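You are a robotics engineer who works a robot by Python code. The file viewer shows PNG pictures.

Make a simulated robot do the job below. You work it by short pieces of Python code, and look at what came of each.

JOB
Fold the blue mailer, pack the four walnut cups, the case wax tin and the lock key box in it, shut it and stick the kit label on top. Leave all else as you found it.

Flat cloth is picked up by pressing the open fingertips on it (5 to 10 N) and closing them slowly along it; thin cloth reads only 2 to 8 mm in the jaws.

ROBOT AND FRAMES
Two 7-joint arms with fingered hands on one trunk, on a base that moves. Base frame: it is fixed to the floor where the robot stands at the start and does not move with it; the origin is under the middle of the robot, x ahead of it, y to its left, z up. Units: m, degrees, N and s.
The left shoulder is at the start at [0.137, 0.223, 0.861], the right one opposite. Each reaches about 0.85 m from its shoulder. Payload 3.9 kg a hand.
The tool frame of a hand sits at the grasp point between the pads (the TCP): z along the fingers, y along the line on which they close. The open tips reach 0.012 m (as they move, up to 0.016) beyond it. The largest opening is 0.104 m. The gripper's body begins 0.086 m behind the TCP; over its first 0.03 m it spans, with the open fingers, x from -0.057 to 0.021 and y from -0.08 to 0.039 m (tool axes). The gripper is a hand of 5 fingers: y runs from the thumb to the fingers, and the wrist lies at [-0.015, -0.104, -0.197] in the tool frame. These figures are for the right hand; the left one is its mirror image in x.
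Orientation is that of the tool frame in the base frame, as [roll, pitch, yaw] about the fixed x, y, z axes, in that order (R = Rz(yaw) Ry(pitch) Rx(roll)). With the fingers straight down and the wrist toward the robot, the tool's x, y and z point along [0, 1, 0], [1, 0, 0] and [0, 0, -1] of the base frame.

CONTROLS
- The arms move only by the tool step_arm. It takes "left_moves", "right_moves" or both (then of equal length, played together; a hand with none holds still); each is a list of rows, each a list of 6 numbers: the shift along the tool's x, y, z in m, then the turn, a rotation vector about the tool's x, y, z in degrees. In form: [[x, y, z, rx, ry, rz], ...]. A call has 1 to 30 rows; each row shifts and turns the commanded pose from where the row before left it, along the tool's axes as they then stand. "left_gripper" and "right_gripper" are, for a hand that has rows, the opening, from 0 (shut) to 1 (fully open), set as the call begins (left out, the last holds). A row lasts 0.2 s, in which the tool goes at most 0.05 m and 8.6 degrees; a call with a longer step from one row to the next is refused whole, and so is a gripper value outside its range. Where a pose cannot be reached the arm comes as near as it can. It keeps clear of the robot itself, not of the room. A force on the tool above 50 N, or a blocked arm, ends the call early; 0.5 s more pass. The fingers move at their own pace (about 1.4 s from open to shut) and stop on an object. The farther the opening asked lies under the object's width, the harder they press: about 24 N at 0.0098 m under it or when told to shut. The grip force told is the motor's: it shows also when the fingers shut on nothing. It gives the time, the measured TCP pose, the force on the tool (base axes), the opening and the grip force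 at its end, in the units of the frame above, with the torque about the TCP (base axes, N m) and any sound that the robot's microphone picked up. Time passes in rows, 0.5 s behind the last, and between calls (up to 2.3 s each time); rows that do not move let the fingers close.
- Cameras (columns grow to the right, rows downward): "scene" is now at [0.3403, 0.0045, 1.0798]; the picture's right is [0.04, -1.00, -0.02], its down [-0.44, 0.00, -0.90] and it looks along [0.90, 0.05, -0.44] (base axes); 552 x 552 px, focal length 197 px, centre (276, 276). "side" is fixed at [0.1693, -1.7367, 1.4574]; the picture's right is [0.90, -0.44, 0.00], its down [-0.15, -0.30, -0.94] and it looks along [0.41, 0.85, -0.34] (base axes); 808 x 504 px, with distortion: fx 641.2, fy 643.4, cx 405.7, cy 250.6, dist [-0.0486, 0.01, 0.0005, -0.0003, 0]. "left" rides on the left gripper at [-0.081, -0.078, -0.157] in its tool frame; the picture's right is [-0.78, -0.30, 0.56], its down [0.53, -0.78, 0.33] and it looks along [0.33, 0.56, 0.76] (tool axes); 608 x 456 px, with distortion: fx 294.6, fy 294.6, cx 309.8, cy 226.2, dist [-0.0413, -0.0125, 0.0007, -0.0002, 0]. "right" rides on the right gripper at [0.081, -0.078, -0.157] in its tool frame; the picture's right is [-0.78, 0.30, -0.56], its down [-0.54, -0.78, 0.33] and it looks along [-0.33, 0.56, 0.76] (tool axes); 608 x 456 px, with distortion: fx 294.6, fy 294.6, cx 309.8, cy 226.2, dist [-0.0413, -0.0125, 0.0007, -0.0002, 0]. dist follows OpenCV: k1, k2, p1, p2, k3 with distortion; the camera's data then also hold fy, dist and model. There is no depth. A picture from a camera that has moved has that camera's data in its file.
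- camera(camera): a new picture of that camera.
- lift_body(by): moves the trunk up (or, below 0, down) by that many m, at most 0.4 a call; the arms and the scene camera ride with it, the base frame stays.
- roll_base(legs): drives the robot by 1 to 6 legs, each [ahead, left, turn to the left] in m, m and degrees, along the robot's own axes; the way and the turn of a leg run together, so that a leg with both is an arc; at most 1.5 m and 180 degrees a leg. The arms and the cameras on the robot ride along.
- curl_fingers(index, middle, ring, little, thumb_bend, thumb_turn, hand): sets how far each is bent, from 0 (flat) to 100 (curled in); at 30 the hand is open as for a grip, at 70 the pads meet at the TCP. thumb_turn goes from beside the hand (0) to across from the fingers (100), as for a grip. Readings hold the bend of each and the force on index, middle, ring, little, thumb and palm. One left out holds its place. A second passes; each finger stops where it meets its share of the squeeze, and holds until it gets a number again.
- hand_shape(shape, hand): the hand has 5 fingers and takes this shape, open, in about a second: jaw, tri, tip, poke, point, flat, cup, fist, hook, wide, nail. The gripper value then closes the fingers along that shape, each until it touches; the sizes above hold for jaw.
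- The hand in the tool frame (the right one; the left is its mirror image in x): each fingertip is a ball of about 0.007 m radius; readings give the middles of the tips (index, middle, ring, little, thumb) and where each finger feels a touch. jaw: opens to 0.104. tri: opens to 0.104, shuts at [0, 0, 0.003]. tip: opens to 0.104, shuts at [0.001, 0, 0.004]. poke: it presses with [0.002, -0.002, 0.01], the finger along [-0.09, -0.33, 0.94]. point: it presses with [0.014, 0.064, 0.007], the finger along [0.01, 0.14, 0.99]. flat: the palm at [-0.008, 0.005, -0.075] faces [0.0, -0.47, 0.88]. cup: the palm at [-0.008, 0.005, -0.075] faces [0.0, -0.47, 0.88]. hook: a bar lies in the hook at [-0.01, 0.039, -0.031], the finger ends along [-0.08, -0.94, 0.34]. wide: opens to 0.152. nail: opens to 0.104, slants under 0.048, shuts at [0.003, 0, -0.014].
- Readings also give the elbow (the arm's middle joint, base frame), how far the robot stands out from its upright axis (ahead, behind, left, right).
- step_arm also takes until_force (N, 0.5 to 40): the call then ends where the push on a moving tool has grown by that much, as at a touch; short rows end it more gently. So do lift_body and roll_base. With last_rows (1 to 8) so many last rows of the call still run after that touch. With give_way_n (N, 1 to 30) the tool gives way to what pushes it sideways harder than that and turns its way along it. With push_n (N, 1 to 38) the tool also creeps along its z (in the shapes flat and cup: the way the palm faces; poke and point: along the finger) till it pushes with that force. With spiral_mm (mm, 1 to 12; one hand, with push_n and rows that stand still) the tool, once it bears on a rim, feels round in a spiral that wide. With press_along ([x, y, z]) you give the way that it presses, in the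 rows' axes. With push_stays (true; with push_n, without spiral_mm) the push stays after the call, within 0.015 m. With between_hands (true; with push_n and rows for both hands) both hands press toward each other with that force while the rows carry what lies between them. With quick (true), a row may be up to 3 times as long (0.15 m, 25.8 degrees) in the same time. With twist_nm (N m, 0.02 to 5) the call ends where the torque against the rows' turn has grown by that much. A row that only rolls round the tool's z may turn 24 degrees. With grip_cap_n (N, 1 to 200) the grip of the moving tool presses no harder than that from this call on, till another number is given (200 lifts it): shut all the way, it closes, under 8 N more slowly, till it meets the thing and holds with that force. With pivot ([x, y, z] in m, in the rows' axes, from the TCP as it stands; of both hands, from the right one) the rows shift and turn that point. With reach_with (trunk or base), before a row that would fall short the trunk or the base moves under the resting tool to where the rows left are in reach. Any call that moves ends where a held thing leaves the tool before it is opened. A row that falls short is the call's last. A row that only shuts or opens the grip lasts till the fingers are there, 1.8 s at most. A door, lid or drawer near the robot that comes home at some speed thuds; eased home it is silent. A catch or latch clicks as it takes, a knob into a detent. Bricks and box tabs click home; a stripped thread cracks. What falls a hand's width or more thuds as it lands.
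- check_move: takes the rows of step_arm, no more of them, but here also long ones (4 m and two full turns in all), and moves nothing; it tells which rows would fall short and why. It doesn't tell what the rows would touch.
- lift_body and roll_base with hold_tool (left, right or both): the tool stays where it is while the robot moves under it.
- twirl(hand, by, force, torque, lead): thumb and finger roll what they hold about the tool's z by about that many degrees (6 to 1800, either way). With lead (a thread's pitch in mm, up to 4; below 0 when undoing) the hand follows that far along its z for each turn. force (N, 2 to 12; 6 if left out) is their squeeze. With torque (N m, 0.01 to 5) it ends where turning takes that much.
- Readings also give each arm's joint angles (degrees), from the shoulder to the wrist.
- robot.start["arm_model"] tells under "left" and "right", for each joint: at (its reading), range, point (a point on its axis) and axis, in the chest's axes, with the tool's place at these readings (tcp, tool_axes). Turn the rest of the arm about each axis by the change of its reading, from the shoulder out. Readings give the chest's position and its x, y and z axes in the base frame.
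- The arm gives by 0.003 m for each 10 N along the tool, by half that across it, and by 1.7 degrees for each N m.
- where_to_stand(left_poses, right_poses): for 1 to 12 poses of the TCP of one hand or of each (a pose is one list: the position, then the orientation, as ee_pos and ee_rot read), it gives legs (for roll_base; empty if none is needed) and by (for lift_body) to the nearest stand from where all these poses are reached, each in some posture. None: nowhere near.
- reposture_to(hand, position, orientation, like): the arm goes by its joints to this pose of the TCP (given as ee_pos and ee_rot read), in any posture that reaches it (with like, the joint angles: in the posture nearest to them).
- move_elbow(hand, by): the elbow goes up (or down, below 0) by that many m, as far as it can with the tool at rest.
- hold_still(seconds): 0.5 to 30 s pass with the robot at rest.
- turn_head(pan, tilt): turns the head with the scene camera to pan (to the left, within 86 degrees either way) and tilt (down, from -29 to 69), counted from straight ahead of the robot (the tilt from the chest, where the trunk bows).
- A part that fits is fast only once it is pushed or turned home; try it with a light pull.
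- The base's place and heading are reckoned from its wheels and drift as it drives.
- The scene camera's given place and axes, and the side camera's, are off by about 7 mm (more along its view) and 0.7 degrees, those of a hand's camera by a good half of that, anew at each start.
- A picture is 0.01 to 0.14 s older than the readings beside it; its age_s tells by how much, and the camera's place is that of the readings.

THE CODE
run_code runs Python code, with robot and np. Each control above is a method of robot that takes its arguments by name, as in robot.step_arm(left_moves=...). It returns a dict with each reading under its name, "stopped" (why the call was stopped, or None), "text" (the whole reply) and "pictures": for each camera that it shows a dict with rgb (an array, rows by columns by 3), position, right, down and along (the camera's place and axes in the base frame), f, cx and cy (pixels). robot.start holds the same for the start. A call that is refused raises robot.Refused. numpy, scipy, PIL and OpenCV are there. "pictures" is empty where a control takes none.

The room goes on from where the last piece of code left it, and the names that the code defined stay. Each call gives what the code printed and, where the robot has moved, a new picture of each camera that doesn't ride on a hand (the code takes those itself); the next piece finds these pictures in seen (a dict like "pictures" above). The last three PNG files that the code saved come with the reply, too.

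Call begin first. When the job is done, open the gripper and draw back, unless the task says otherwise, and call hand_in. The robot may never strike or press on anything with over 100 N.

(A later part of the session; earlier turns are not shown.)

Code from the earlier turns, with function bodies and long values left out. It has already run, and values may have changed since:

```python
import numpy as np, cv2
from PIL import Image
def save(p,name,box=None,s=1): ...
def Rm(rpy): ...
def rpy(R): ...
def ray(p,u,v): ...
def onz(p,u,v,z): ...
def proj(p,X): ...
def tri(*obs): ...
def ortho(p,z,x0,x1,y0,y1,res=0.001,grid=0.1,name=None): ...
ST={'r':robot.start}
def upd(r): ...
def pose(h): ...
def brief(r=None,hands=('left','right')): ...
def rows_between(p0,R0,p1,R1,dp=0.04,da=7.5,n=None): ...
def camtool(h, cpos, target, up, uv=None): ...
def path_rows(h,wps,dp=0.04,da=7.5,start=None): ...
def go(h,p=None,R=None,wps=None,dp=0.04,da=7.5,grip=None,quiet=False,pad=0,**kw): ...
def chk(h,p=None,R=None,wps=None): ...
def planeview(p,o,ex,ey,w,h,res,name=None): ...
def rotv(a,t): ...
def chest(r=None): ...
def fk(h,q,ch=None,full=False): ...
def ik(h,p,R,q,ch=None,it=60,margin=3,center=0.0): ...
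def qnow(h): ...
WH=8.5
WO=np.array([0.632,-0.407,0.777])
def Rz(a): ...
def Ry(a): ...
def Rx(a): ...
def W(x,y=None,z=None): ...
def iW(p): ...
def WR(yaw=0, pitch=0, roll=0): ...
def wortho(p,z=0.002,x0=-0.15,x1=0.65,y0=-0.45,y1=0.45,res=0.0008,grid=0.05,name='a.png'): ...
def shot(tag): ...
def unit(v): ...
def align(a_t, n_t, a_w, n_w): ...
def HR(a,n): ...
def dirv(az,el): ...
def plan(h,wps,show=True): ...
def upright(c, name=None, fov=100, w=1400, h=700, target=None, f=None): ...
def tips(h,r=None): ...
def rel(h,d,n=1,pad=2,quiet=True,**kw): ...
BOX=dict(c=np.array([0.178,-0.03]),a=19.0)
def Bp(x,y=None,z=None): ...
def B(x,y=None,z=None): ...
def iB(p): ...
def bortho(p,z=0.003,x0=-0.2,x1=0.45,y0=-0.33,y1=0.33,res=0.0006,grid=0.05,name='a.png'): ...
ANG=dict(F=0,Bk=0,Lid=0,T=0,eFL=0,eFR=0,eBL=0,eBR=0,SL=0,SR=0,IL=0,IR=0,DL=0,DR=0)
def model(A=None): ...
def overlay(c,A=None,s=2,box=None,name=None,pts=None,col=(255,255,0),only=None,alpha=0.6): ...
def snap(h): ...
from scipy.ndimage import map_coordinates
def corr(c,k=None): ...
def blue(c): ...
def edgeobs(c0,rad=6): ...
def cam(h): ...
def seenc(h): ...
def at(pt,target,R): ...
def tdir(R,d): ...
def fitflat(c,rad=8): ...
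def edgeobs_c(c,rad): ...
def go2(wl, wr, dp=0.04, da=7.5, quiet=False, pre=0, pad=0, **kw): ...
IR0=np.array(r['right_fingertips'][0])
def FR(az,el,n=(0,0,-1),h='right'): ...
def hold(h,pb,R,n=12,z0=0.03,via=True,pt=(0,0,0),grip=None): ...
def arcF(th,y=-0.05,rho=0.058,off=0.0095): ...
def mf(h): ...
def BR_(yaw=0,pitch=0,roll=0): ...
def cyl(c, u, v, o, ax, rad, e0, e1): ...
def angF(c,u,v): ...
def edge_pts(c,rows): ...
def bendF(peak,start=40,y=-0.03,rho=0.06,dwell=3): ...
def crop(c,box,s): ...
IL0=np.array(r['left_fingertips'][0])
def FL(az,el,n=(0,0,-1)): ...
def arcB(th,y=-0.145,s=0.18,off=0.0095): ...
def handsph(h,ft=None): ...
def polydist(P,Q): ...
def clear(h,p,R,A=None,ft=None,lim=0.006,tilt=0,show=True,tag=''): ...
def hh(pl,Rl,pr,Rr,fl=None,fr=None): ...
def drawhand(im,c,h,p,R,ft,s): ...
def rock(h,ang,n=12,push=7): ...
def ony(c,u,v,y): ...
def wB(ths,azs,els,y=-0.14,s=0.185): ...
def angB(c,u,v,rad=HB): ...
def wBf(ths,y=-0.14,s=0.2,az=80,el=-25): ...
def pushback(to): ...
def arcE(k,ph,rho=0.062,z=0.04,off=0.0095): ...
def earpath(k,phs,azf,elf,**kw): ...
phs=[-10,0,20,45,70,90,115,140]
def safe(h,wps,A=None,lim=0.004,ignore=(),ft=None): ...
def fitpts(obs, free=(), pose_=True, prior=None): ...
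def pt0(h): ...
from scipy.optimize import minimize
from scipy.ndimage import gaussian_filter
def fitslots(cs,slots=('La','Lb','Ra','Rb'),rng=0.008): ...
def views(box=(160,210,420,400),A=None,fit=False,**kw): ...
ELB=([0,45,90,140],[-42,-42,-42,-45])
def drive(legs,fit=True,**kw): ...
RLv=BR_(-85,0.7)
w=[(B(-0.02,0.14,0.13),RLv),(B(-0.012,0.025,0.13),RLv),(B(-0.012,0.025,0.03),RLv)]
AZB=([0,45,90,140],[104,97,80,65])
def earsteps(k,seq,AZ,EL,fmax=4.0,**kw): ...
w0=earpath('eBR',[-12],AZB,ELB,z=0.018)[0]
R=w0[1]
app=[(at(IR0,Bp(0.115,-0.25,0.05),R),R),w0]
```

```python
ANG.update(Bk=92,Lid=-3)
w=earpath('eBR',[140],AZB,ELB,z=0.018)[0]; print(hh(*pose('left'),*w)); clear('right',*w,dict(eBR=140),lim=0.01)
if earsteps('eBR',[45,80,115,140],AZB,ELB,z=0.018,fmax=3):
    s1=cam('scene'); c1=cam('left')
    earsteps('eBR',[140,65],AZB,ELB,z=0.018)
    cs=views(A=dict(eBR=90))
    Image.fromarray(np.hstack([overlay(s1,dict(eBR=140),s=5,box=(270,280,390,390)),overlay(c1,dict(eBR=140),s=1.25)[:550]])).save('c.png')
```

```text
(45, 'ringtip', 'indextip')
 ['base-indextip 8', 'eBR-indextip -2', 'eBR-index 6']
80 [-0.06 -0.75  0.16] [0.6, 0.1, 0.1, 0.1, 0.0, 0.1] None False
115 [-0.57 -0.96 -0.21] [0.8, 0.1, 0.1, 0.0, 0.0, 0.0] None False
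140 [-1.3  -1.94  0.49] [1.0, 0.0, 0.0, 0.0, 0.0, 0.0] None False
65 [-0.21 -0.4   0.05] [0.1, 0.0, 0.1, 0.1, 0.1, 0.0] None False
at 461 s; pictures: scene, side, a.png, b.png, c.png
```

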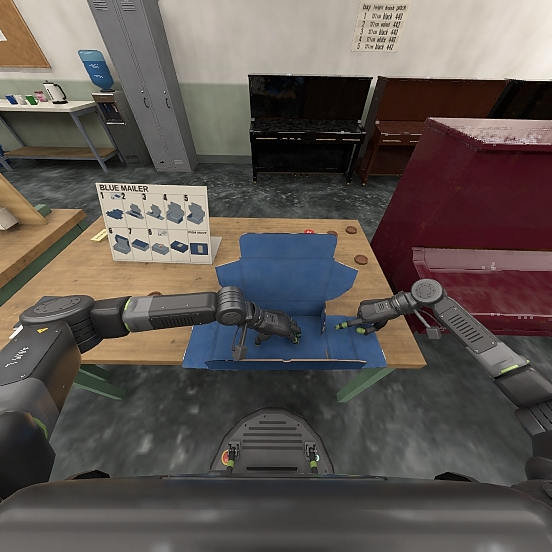

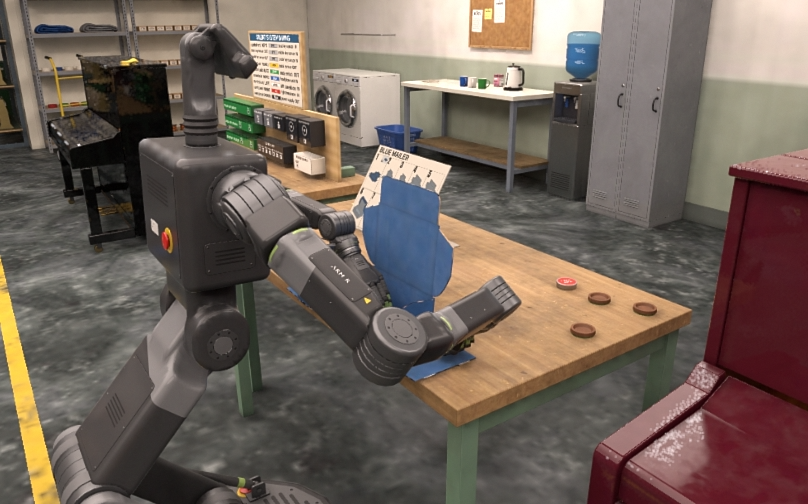

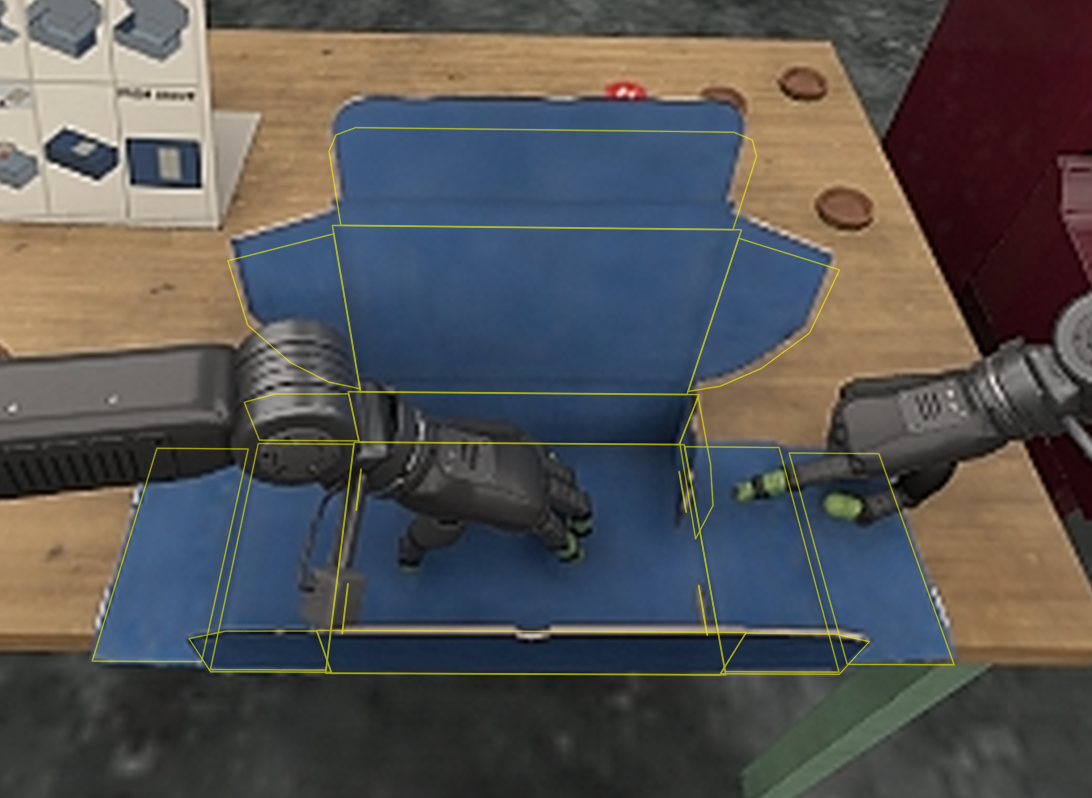

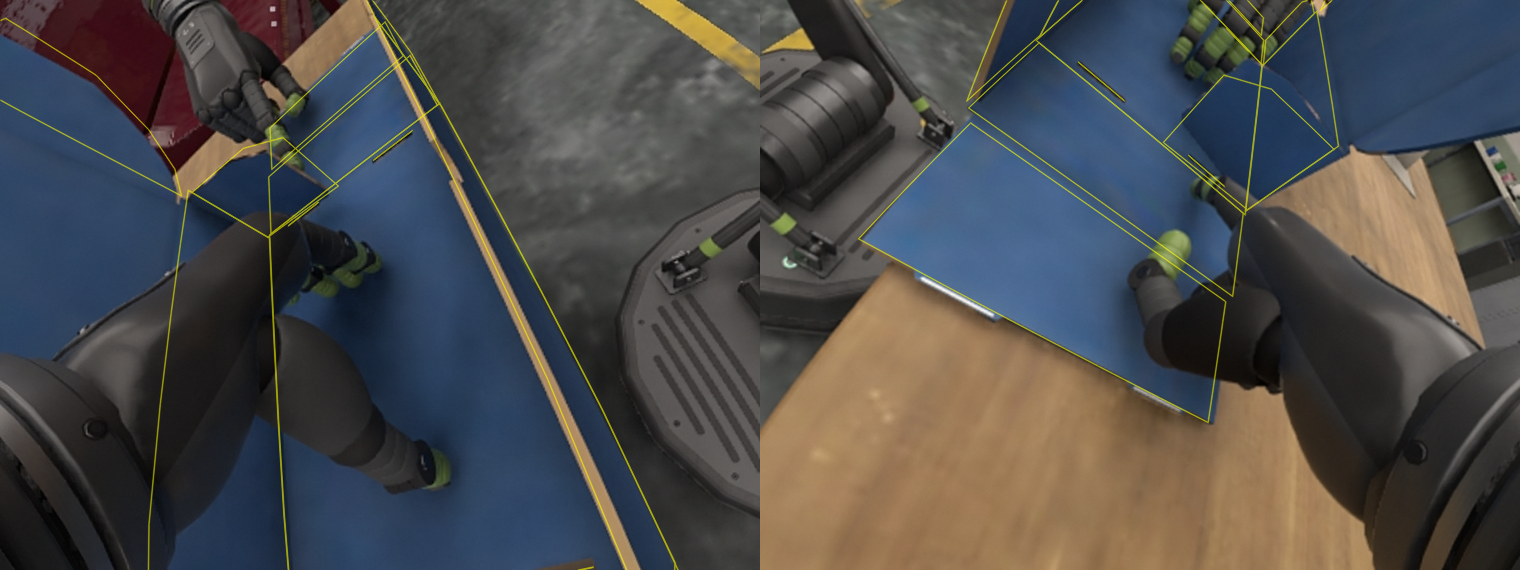

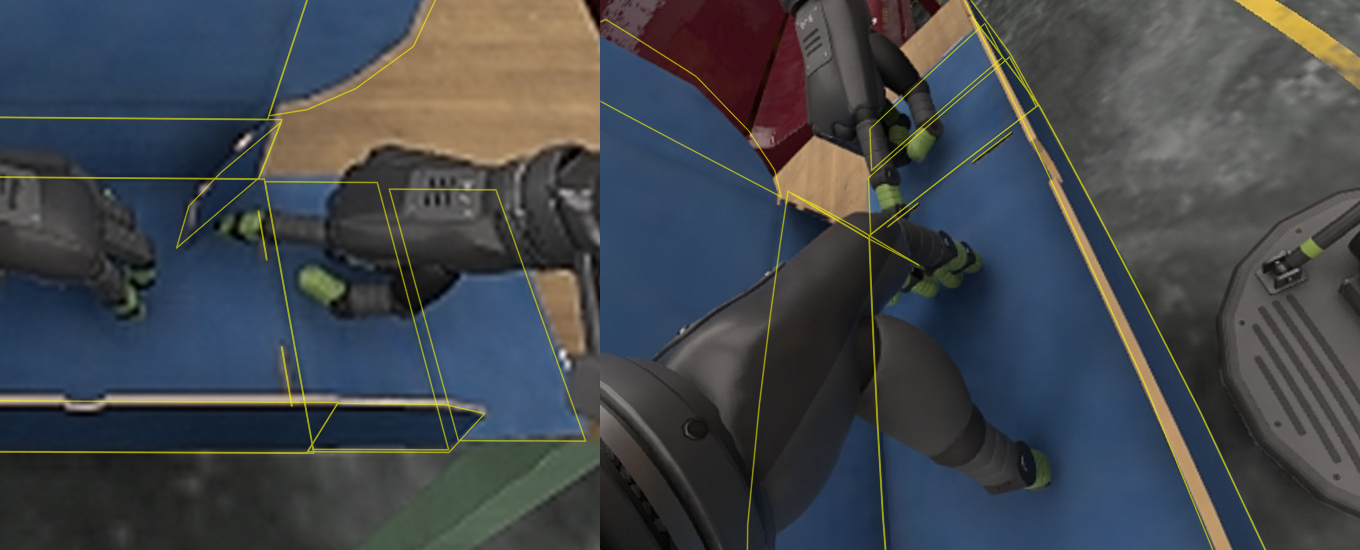

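```python
ANG.update(Bk=87,Lid=-4,eBR=100)
def pin(h,pb,R,n=6,z0=0.025):
    pt=IL0 if h=='left' else IR0
    go(h,at(pt,Bp(pb[0],pb[1],z0),R),R,quiet=True)
    r=go(h,at(pt,Bp(pb[0],pb[1],-0.003),R),R,dp=0.003,until_force=2,quiet=True)
    r=upd(robot.step_arm(**{h+'_moves':[[0.0]*6]*4},push_n=n,push_stays=True,press_along=tdir(pose(h)[1],(0,0,-1)))); brief(r,(h,))
for y in (-0.06,-0.07,-0.08): clear('left',B(-0.012,y,0.024),RLv,dict(eBR=72),tag=y,lim=0.01)
R=FR(80,-45); print(hh(B(-0.012,-0.08,0.024),RLv,at(IR0,Bp(-0.02,-0.2,0.01),R),R)); clear('right',at(IR0,Bp(-0.02,-0.2,0.012),R),R)
pin('right',(-0.02,-0.2),R,6)
rel('left',(0,0,0.022),n=3,pad=0)
go('left',B(-0.012,-0.03,0.024),RLv,quiet=True)
```

```text
-0.06 []
-0.07 []
-0.08 ['eBR-middle 7', 'eBR-littletip 5', 'eBR-ringtip 6', 'eBR-middletip 8']
(48, 'indextip', 'indextip')
 ['SR-indextip 1', 'table-indextip 4']
t=467.7 stopped=None
 R p=[0.7148, -0.7316, 0.7606] rot=[178.6, 1.1, 177.3] F=[-0.6, -1.2, 3.4] w=0.0532 gf=1.3 ff=[3.2, 0.2, 0.0, 0.0, 0.1, 0.0]
  right joints allow a turn about the tool's z of: [30.0, -150.0]
at 471 s; pictures: scene, side
```

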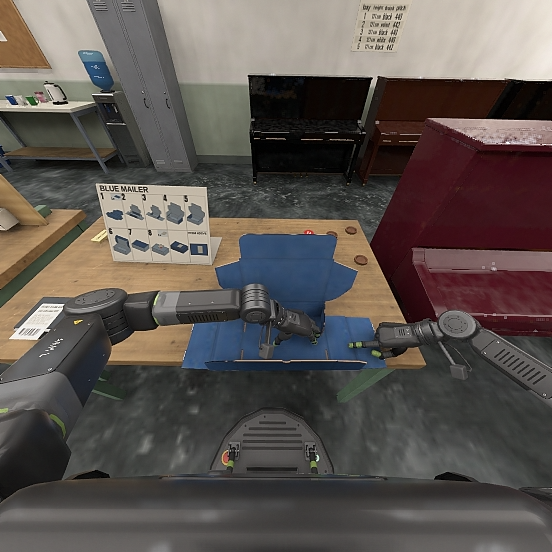

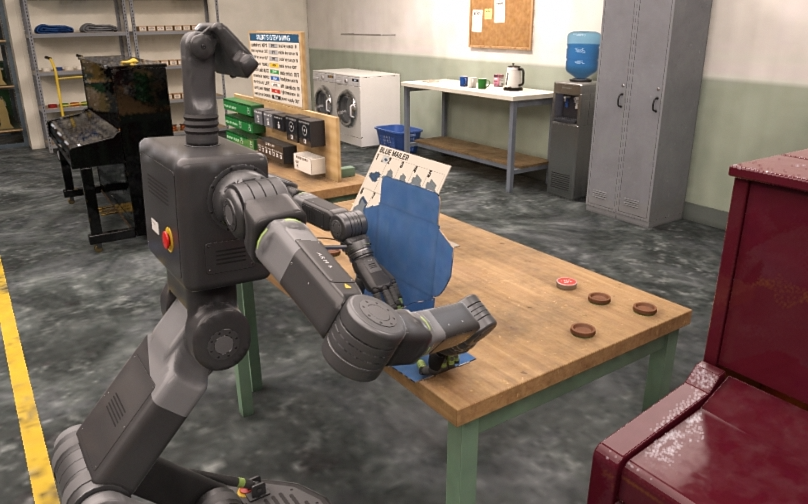

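```python
go('left',B(-0.012,-0.086,0.024),RLv,dp=0.006,pad=2); s1=cam('scene'); c1=cam('right')
go('left',B(-0.015,-0.01,0.05),RLv,quiet=True,pad=2)
cs=views(A=dict(eBR=90),fit=True,rng=0.004)
Image.fromarray(np.hstack([overlay(s1,dict(eBR=72),s=5,box=(270,280,390,390)),overlay(c1,dict(eBR=72),s=1.25)[:550]])).save('c.png')
```

```text
t=473.8 stopped=None
 L p=[0.6977, -0.5199, 0.8047] rot=[179.7, 0.2, 14.0] F=[-0.1, 0.7, -0.4] w=0.0981 gf=0.0 ff=[0.0, 0.1, 0.3, 0.0, 0.1, 0.0]
  left joints allow a turn about the tool's z of: [140.0, -100.0]
slots {'c': array([ 0.0622, -0.0344]), 'a': 0.9395133297025419} 2079
at 475 s; pictures: scene, side, a.png, b.png, c.png
```

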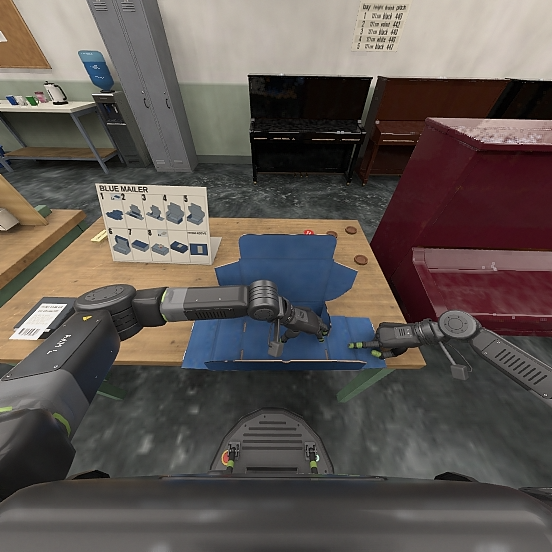

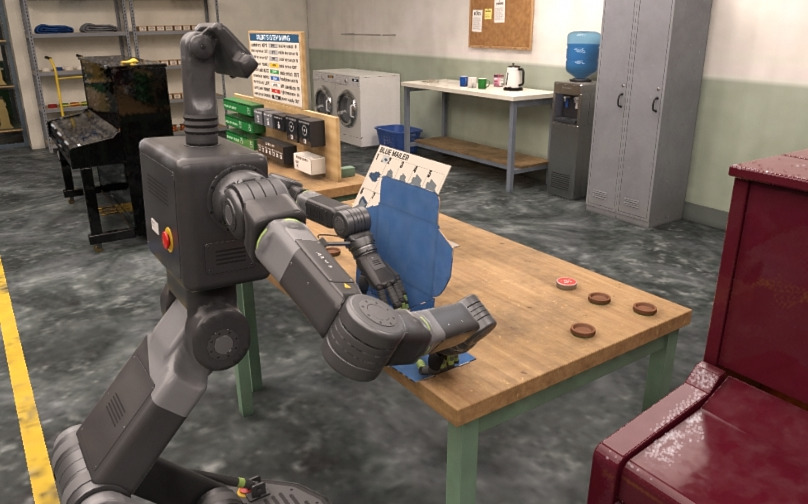

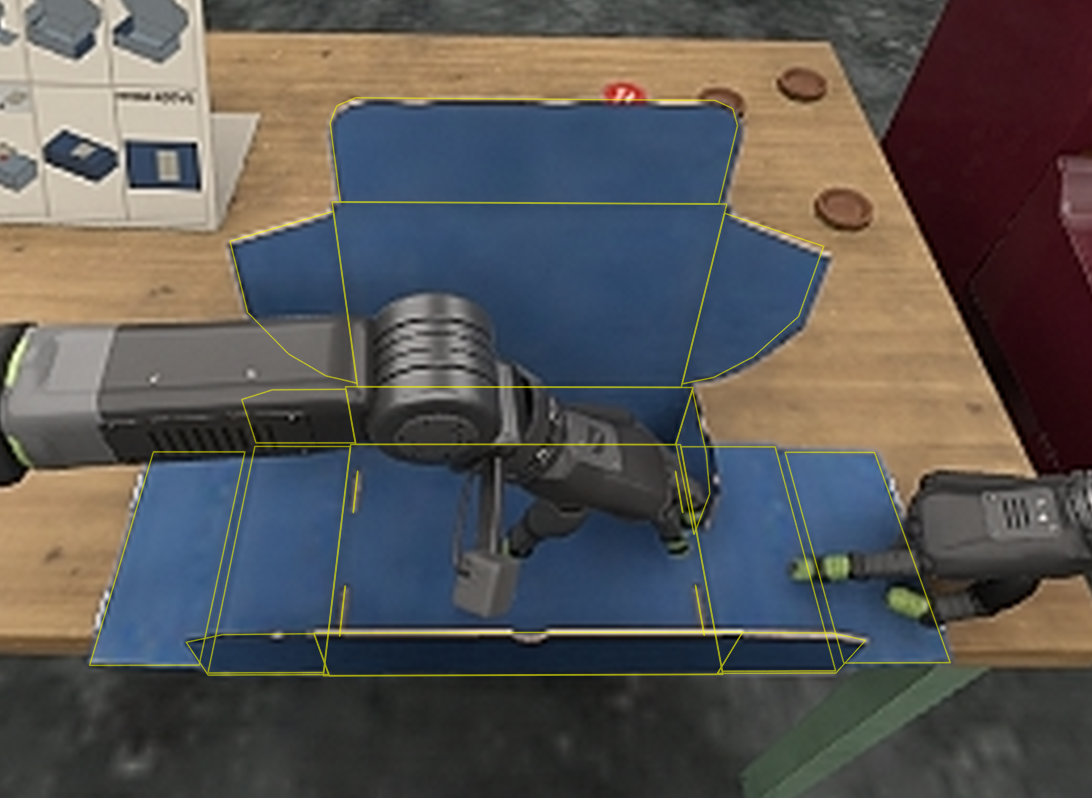

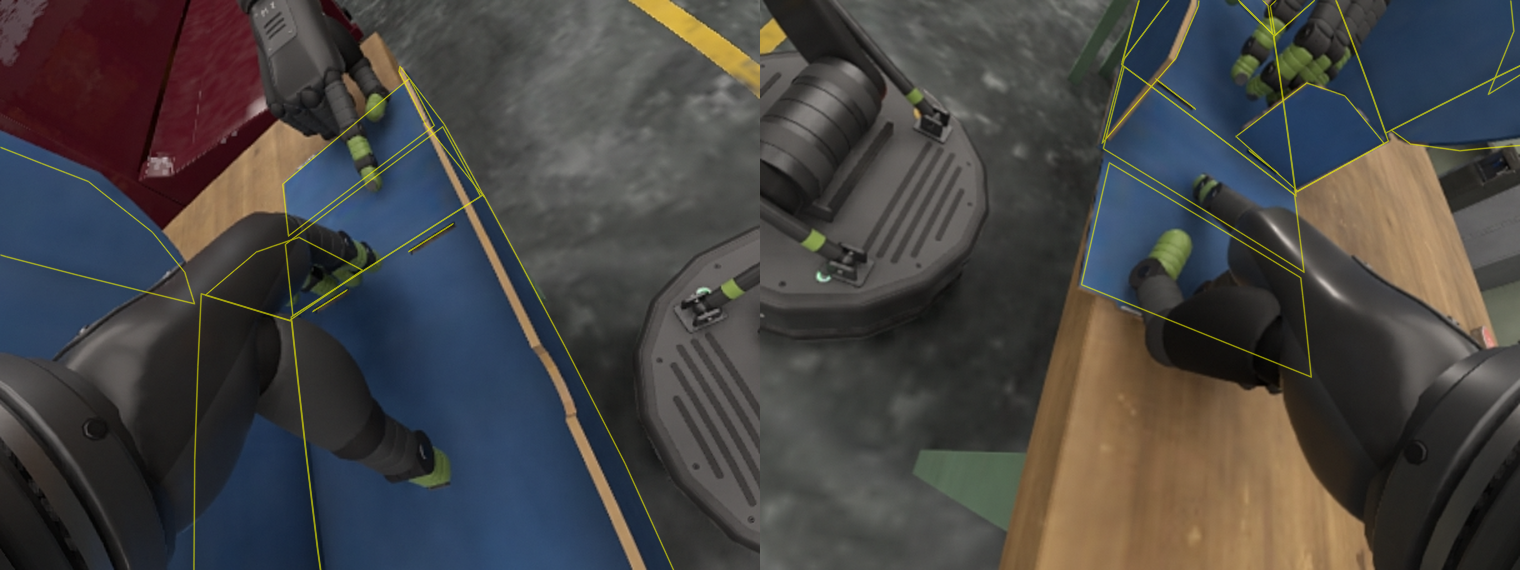

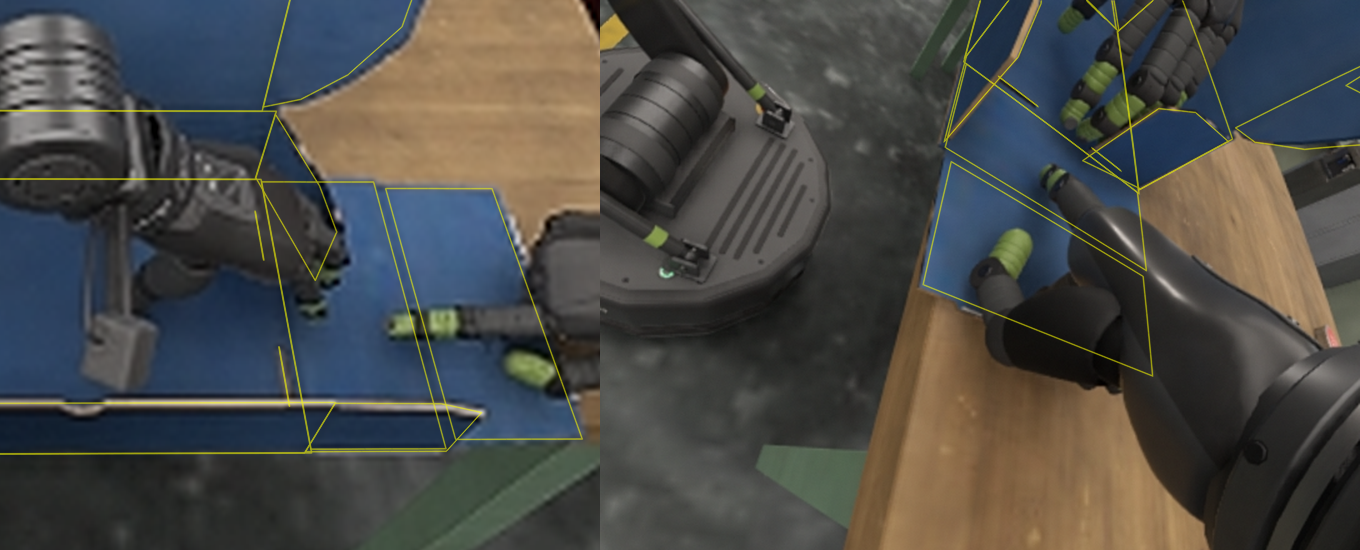

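```python
ANG.update(eBR=87); print(iB(pose('left')[0]),ST['r']['text'][-300:])
go('left',wps=[(B(-0.02,0.02,0.13),RLv),(B(-0.02,0.25,0.14),BR_(-70,10))],quiet=True)
rel('right',(0,-0.01,0.09),n=4,pad=0)
pt0('left'); upd(robot.hand_shape(shape='jaw',hand='right'))
RRv=BR_(85,0.7)
w=[(B(-0.02,-0.22,0.13),RRv),(B(-0.015,-0.02,0.13),RRv),(B(-0.015,-0.02,0.03),RRv)]
plan('right',w)
if safe('right',w):
    go('right',wps=w[:2],grip=1.0,quiet=True); hold('right',(-0.015,-0.02),RRv,24,via=False); print(qnow('right'))
    cs=views(fit=True,rng=0.004)
    w0=earpath('eBL',[-12],AZB,ELB,z=0.018)[0]; R=w0[1]
    app=[(at(IL0,Bp(0.08,0.27,0.12),FL(-85,-42)),FL(-85,-42)),(at(IL0,Bp(0.115,0.25,0.05),R),R),w0]
    plan('left',app); print(safe('left',app))
```

```text
[-0.0136 -0.0513  0.0364] s out: [0.409, 0.381, 0.379, 0.603]
chest position: [0.3218, -0.4587, 1.161]
chest axes: [[0.9873, 0.1509, -0.0496], [-0.151, 0.9885, 0.0023], [0.0494, 0.0052, 0.9988]]
head pan, tilt: [0.0, 45.1]
stopped in row 3 (right hand): the held thing left the tool; the commanded pose is now the measured one
left [[-0.0116, 0.0987, -0.0261], [0.0094, -0.007, -0.0568], [0.0255, -0.0107, -0.063], [0.0361, -0.0091, -0.0673], [-0.0234, 0.0361, -0.0349]]
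 q [ 28.  66. -23. 118. 101. -79. -49.] err 0.000 elbow [-0.196 -0.522  0.259] wrist [ 0.053 -0.362  0.326]
 q [ 46.  34. -45. 122.  75. -84. -18.] err 0.000 elbow [-0.072 -0.399  0.186] wrist [ 0.055 -0.162  0.326]
 q [ 35.  35. -49. 116.  67. -73. -28.] err 0.000 elbow [-0.114 -0.403  0.153] wrist [ 0.055 -0.162  0.226]
t=492.5 stopped=None
 R p=[0.6849, -0.4538, 0.7915] rot=[177.9, 1.2, -175.8] F=[-0.4, -4.7, 24.0] w=0.0946 gf=0.0 ff=[0.1, 16.2, 0.0, 0.1, 8.4, 0.0]
  right joints allow a turn about the tool's z of: [130.0, -180.0]
[[0.0467, 0.0055, 0.0109], [0.0625, 0.003, 0.01], [0.0801, 0.0039, 0.0138], [0.0941, -0.0007, 0.0325], [0.0442, -0.1146, 0.0075]]
[ 32.7  36.2 -50.1 115.   65.3 -68.6 -30.9]
slots {'c': array([ 0.0604, -0.0358]), 'a': 0.7240528268579836} 2492
 q [ 65.  68. -71.  87. 120. -69. -77.] err 0.000 elbow [-0.154  0.519  0.321] wrist [0.138 0.447 0.281]
 q [  67.   45.  -73.   54.  117.  -83. -101.] err 0.000 elbow [-0.055  0.439  0.278] wrist [0.24  0.417 0.211]
 q [ 64.  41. -75.  59. 116. -75. -96.] err 0.000 elbow [-0.049  0.423  0.259] wrist [0.236 0.355 0.179]
True
at 493 s; pictures: scene, side, a.png, b.png
```

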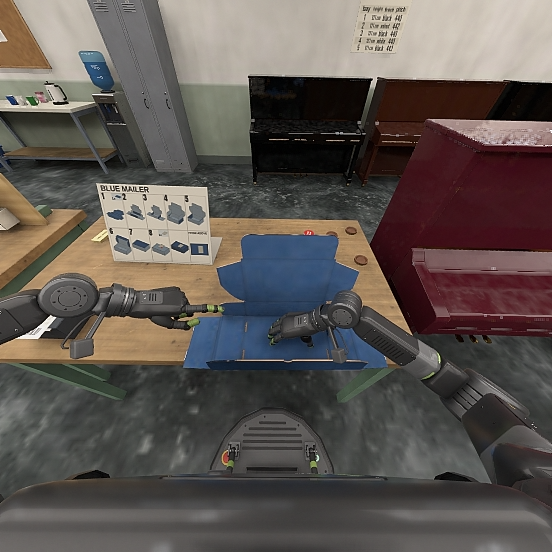

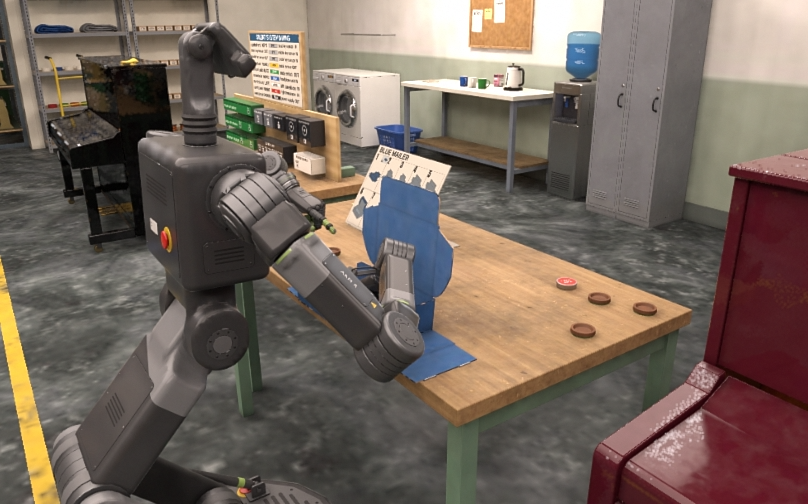

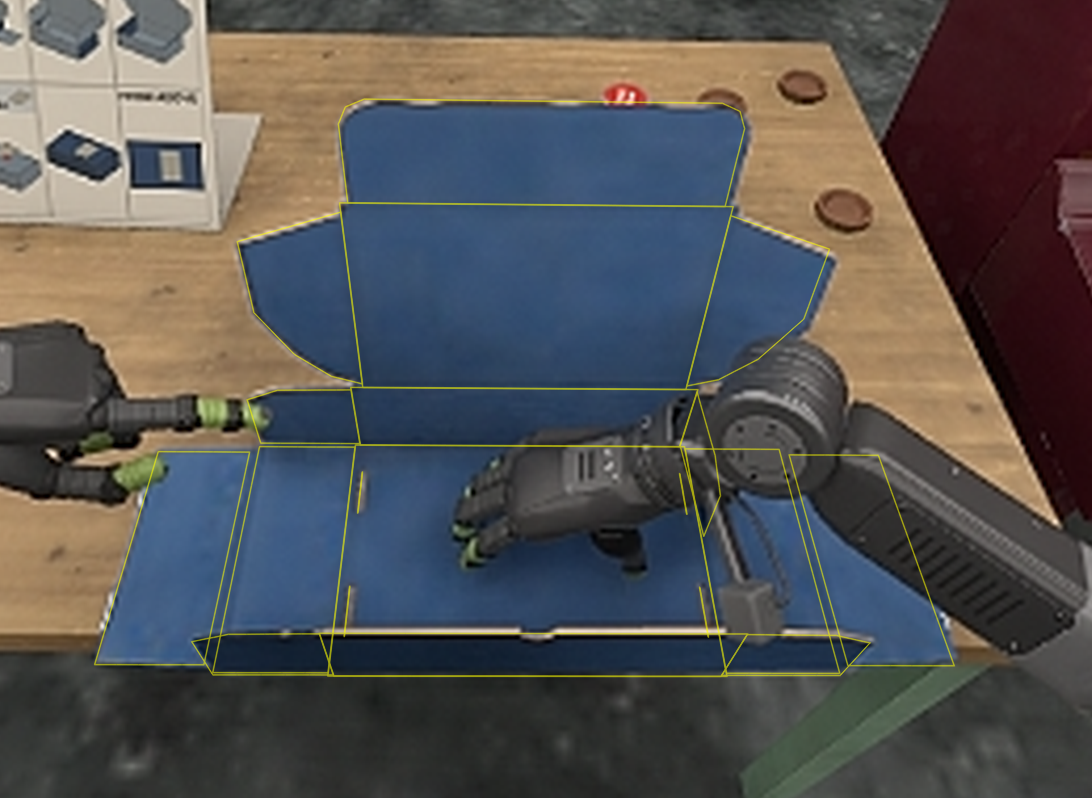

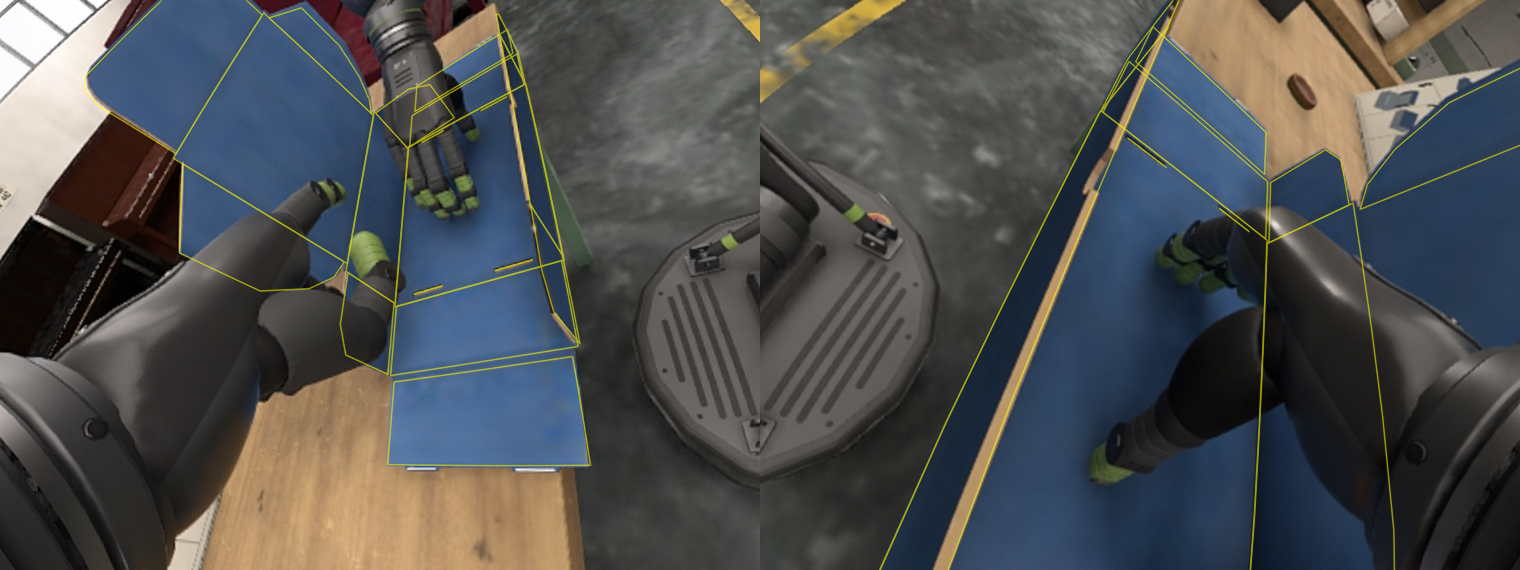

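```python
def go(h,p=None,R=None,wps=None,dp=0.04,da=7.5,grip=None,quiet=False,pad=0,**kw):
    wps=wps or [(p,R)]
    rows=path_rows(h,wps,dp,da)+[[0.0]*6]*pad
    for i in range(0,len(rows),30):
        a={h+'_moves':rows[i:i+30]}
        if grip is not None and i==0: a[h+'_gripper']=float(grip)
        r=upd(robot.step_arm(**a,**kw))
        if r['stopped'] or 'out of reach' in r['text']: break
    if not quiet or (r['stopped'] and 'until_force' not in kw) or 'out of reach' in r['text']: brief(r,(h,))
    return r
IL0=np.array(ST['r']['left_fingertips'][0])
go('left',wps=app,dp=0.025); print(iB(W(tips('left')[0])))
if earsteps('eBL',[-12,15,45,85,124],AZB,ELB,z=0.018,fmax=3):
    c1=cam('left')
    earsteps('eBL',[124,55],AZB,ELB,z=0.018)
cs=views(A=dict(eBL=88))
```

```text
t=496.3 stopped=None
 L p=[0.7929, -0.1358, 0.7679] rot=[176.6, -1.2, -3.4] F=[0.4, -0.2, 0.1] w=0.0474 gf=0.0 ff=[0.0, 0.0, 0.0, 0.0, 0.0, 0.1]
  left joints allow a turn about the tool's z of: [90.0, -60.0]
[0.1131 0.1892 0.0175]
15 [ 0.83  0.14 -0.39] [0.8, 0.0, 0.0, 0.1, 0.1, 0.0] None False
45 [0.72 0.8  0.06] [0.9, 0.1, 0.1, 0.1, 0.0, 0.0] None False
85 [ 0.1   1.03 -0.18] [0.5, 0.0, 0.0, 0.0, 0.1, 0.0] None False
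124 [-0.59  0.8   0.24] [0.6, 0.0, 0.1, 0.1, 0.0, 0.1] None False
55 [-0.27  0.22 -0.48] [0.0, 0.1, 0.0, 0.1, 0.0, 0.1] None False
at 511 s; pictures: scene, side, a.png, b.png
```

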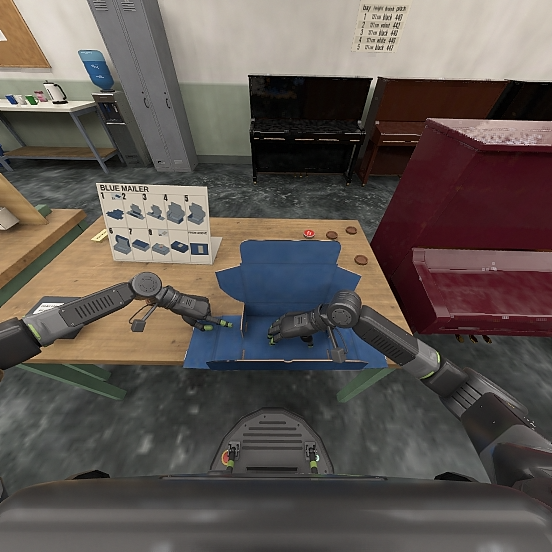

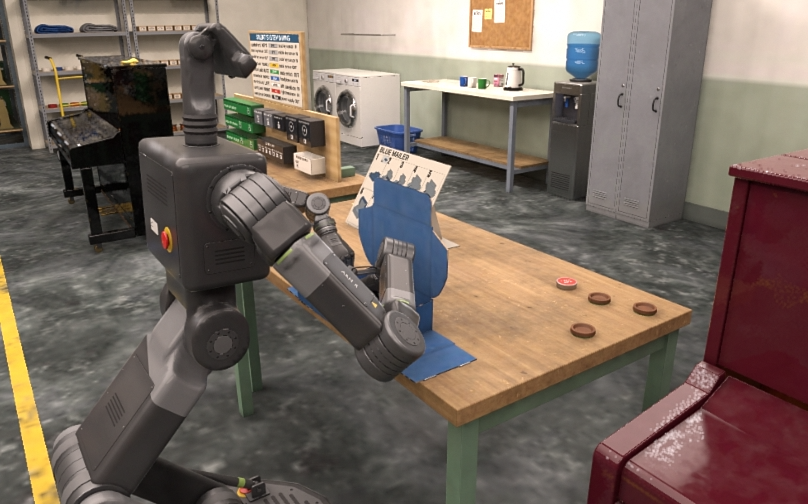

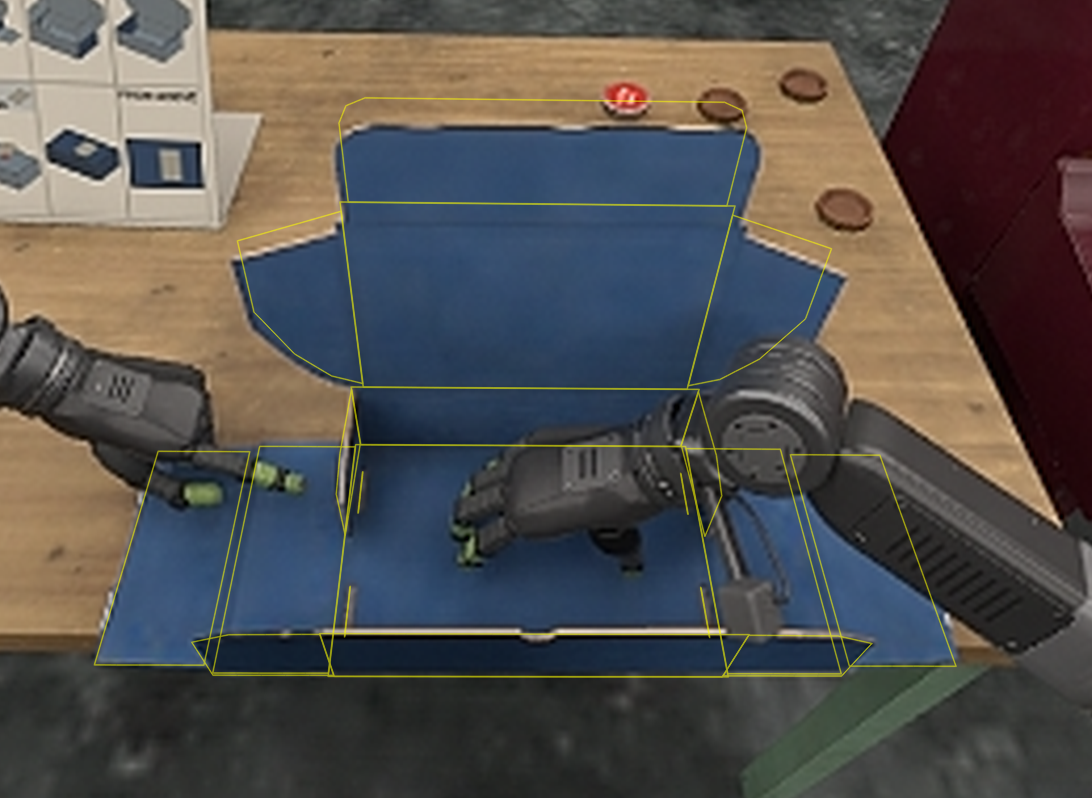

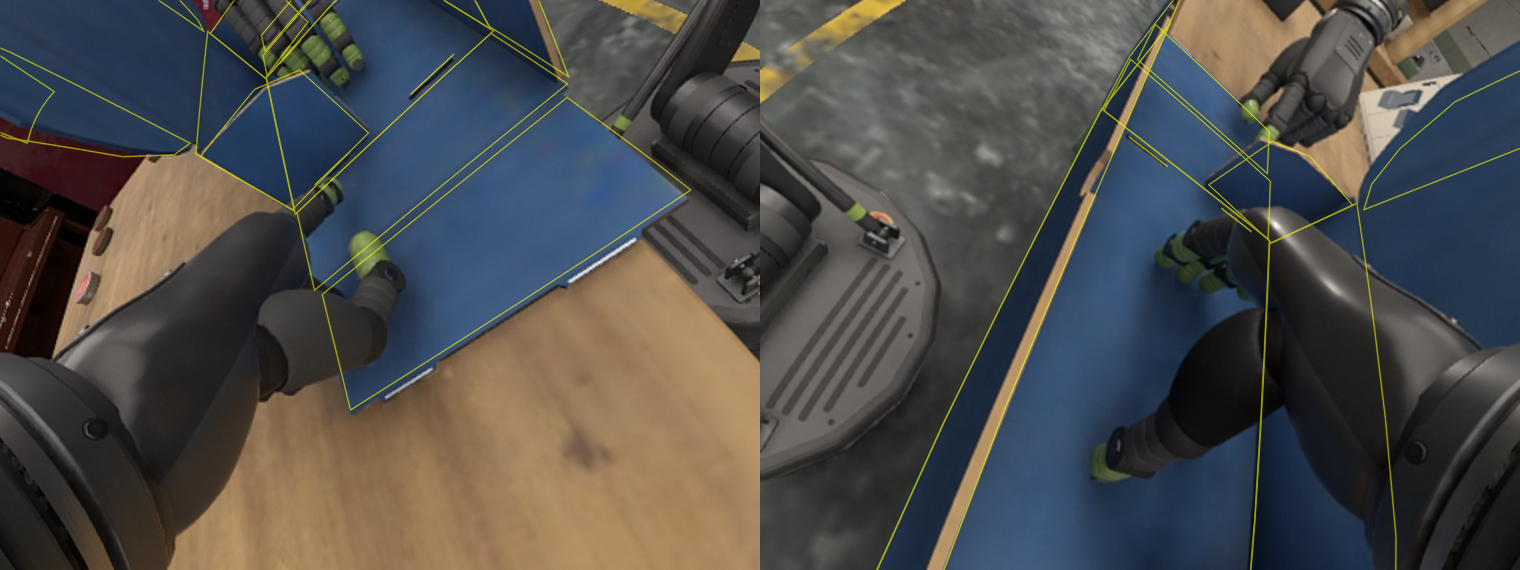

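```python
ANG.update(eBL=90,Bk=89,Lid=-2,F=92)
AZF=([0,45,90,130],[74,80,92,100]); ELF=([0,45,90,130],[-42,-42,-42,-45])
phs=[-12,0,20,45,70,90,110,125]
w=earpath('eFL',phs,AZF,ELF,z=0.018); R=w[0][1]
app=[(at(IL0,Bp(0.02,0.26,0.05),FL(-88,-42)),FL(-88,-42)),(at(IL0,Bp(-0.112,0.25,0.04),R),R),w[0]]
plan('left',app+w[3::2]); chk('left',wps=app+w[1:])
for (p_,R_),ph in zip(w,phs): clear('left',p_,R_,dict(eFL=max(ph,0)),tag=ph,lim=0.008)
print(safe('left',app), hh(*w[-1],*pose('right')))
```

```text
q [ 55.  73. -73.  95. 120. -58. -83.] err 0.000 elbow [-0.183  0.528  0.311] wrist [0.088 0.436 0.211]
 q [ 41.  98. -83. 126. 119. -25. -79.] err 0.000 elbow [-0.29   0.548  0.398] wrist [-0.098  0.42   0.201]
 q [ 36.  88. -81. 130.  86. -21. -46.] err 0.000 elbow [-0.257  0.548  0.353] wrist [-0.096  0.359  0.179]
 q [ 43.  78. -76. 119.  99. -35. -57.] err 0.000 elbow [-0.216  0.537  0.313] wrist [-0.015  0.355  0.179]
 q [ 49.  64. -74. 109. 101. -48. -63.] err 0.000 elbow [-0.158  0.508  0.272] wrist [0.055 0.314 0.179]
 q [ 53.  57. -76. 109.  95. -54. -59.] err 0.000 elbow [-0.123  0.485  0.257] wrist [0.074 0.265 0.188]
every row is in reach
left fingertips at the last pose, as now bent (base frame): [[0.648, -0.341, 0.799], [0.667, -0.235, 0.829], [0.682, -0.232, 0.835], [0.694, -0.232, 0.839], [0.635, -0.279, 0.807]]
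-12 []
0 ['eFL-indextip 2', 'eFL-index 4']
20 ['eFL-indextip 1', 'eFL-index 6']
45 ['eFL-indextip -0']
70 ['eFL-indextip -1']
90 ['eFL-indextip -2']
110 ['eFL-indextip -2', 'eFL-index 7']
125 ['eFL-indextip -2', 'eFL-index 6']
True (47, 'indextip', 'indextip')
at 513 s; pictures: scene, side
```

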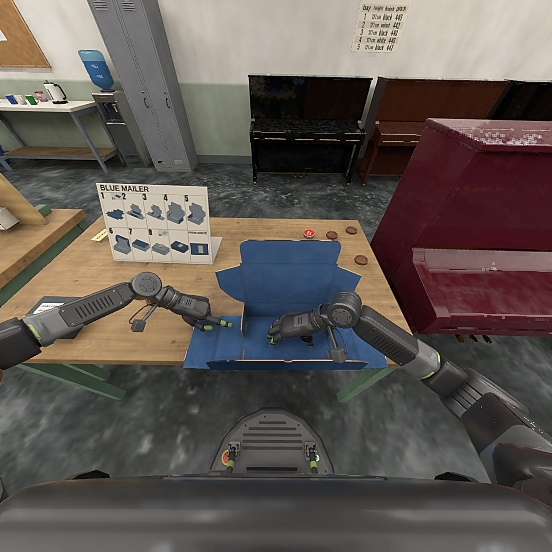

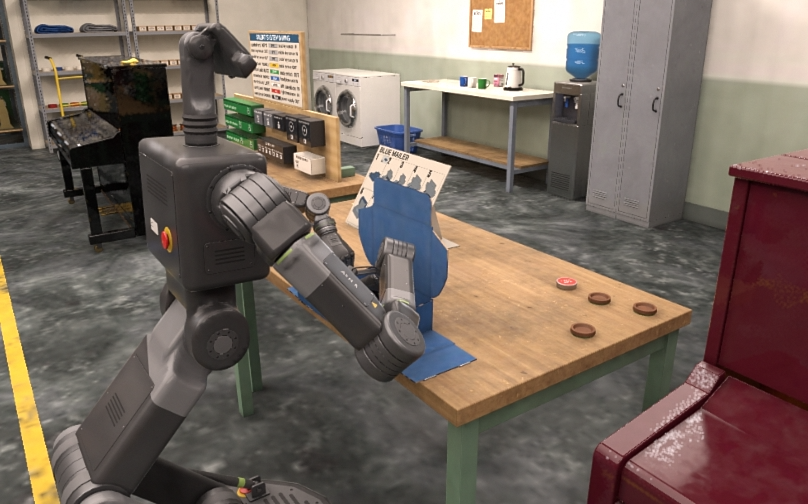

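```python
go('left',wps=app,dp=0.025); print(iB(W(tips('left')[0])),qnow('left'))
if earsteps('eFL',[-12,15,45,85,122],AZF,ELF,z=0.018,fmax=3):
    earsteps('eFL',[122,55],AZF,ELF,z=0.018)
cs=views(A=dict(eFL=88)); print(qnow('left'))
```

```text
t=518.7 stopped=None
 L p=[0.5252, -0.1783, 0.7683] rot=[176.7, -1.0, 26.7] F=[-0.2, 0.1, -0.4] w=0.0493 gf=0.1 ff=[0.0, 0.0, 0.0, 0.0, 0.0, 0.0]
  left joints allow a turn about the tool's z of: [230.0, 0.0]
[-0.109   0.1839  0.0191] [ 36.7  87.4 -81.2 130.7  83.5 -21.5 -43. ]
15 [-0.72  0.38  0.07] [0.9, 0.1, 0.0, 0.0, 0.0, 0.1] None False
45 [-0.62  0.7  -0.14] [0.9, 0.0, 0.0, 0.0, 0.1, 0.1] None False
85 [-0.03  0.39 -0.29] [0.8, 0.0, 0.1, 0.0, 0.0, 0.1] None False
122 [ 0.36  0.67 -0.1 ] [0.8, 0.0, 0.1, 0.1, 0.0, 0.0] None False
55 [-0.03  0.13  0.05] [0.1, 0.0, 0.1, 0.0, 0.1, 0.0] None False
[ 45.3  75.1 -76.5 117.   99.7 -37.2 -58.9]
at 533 s; pictures: scene, side, a.png, b.png
```

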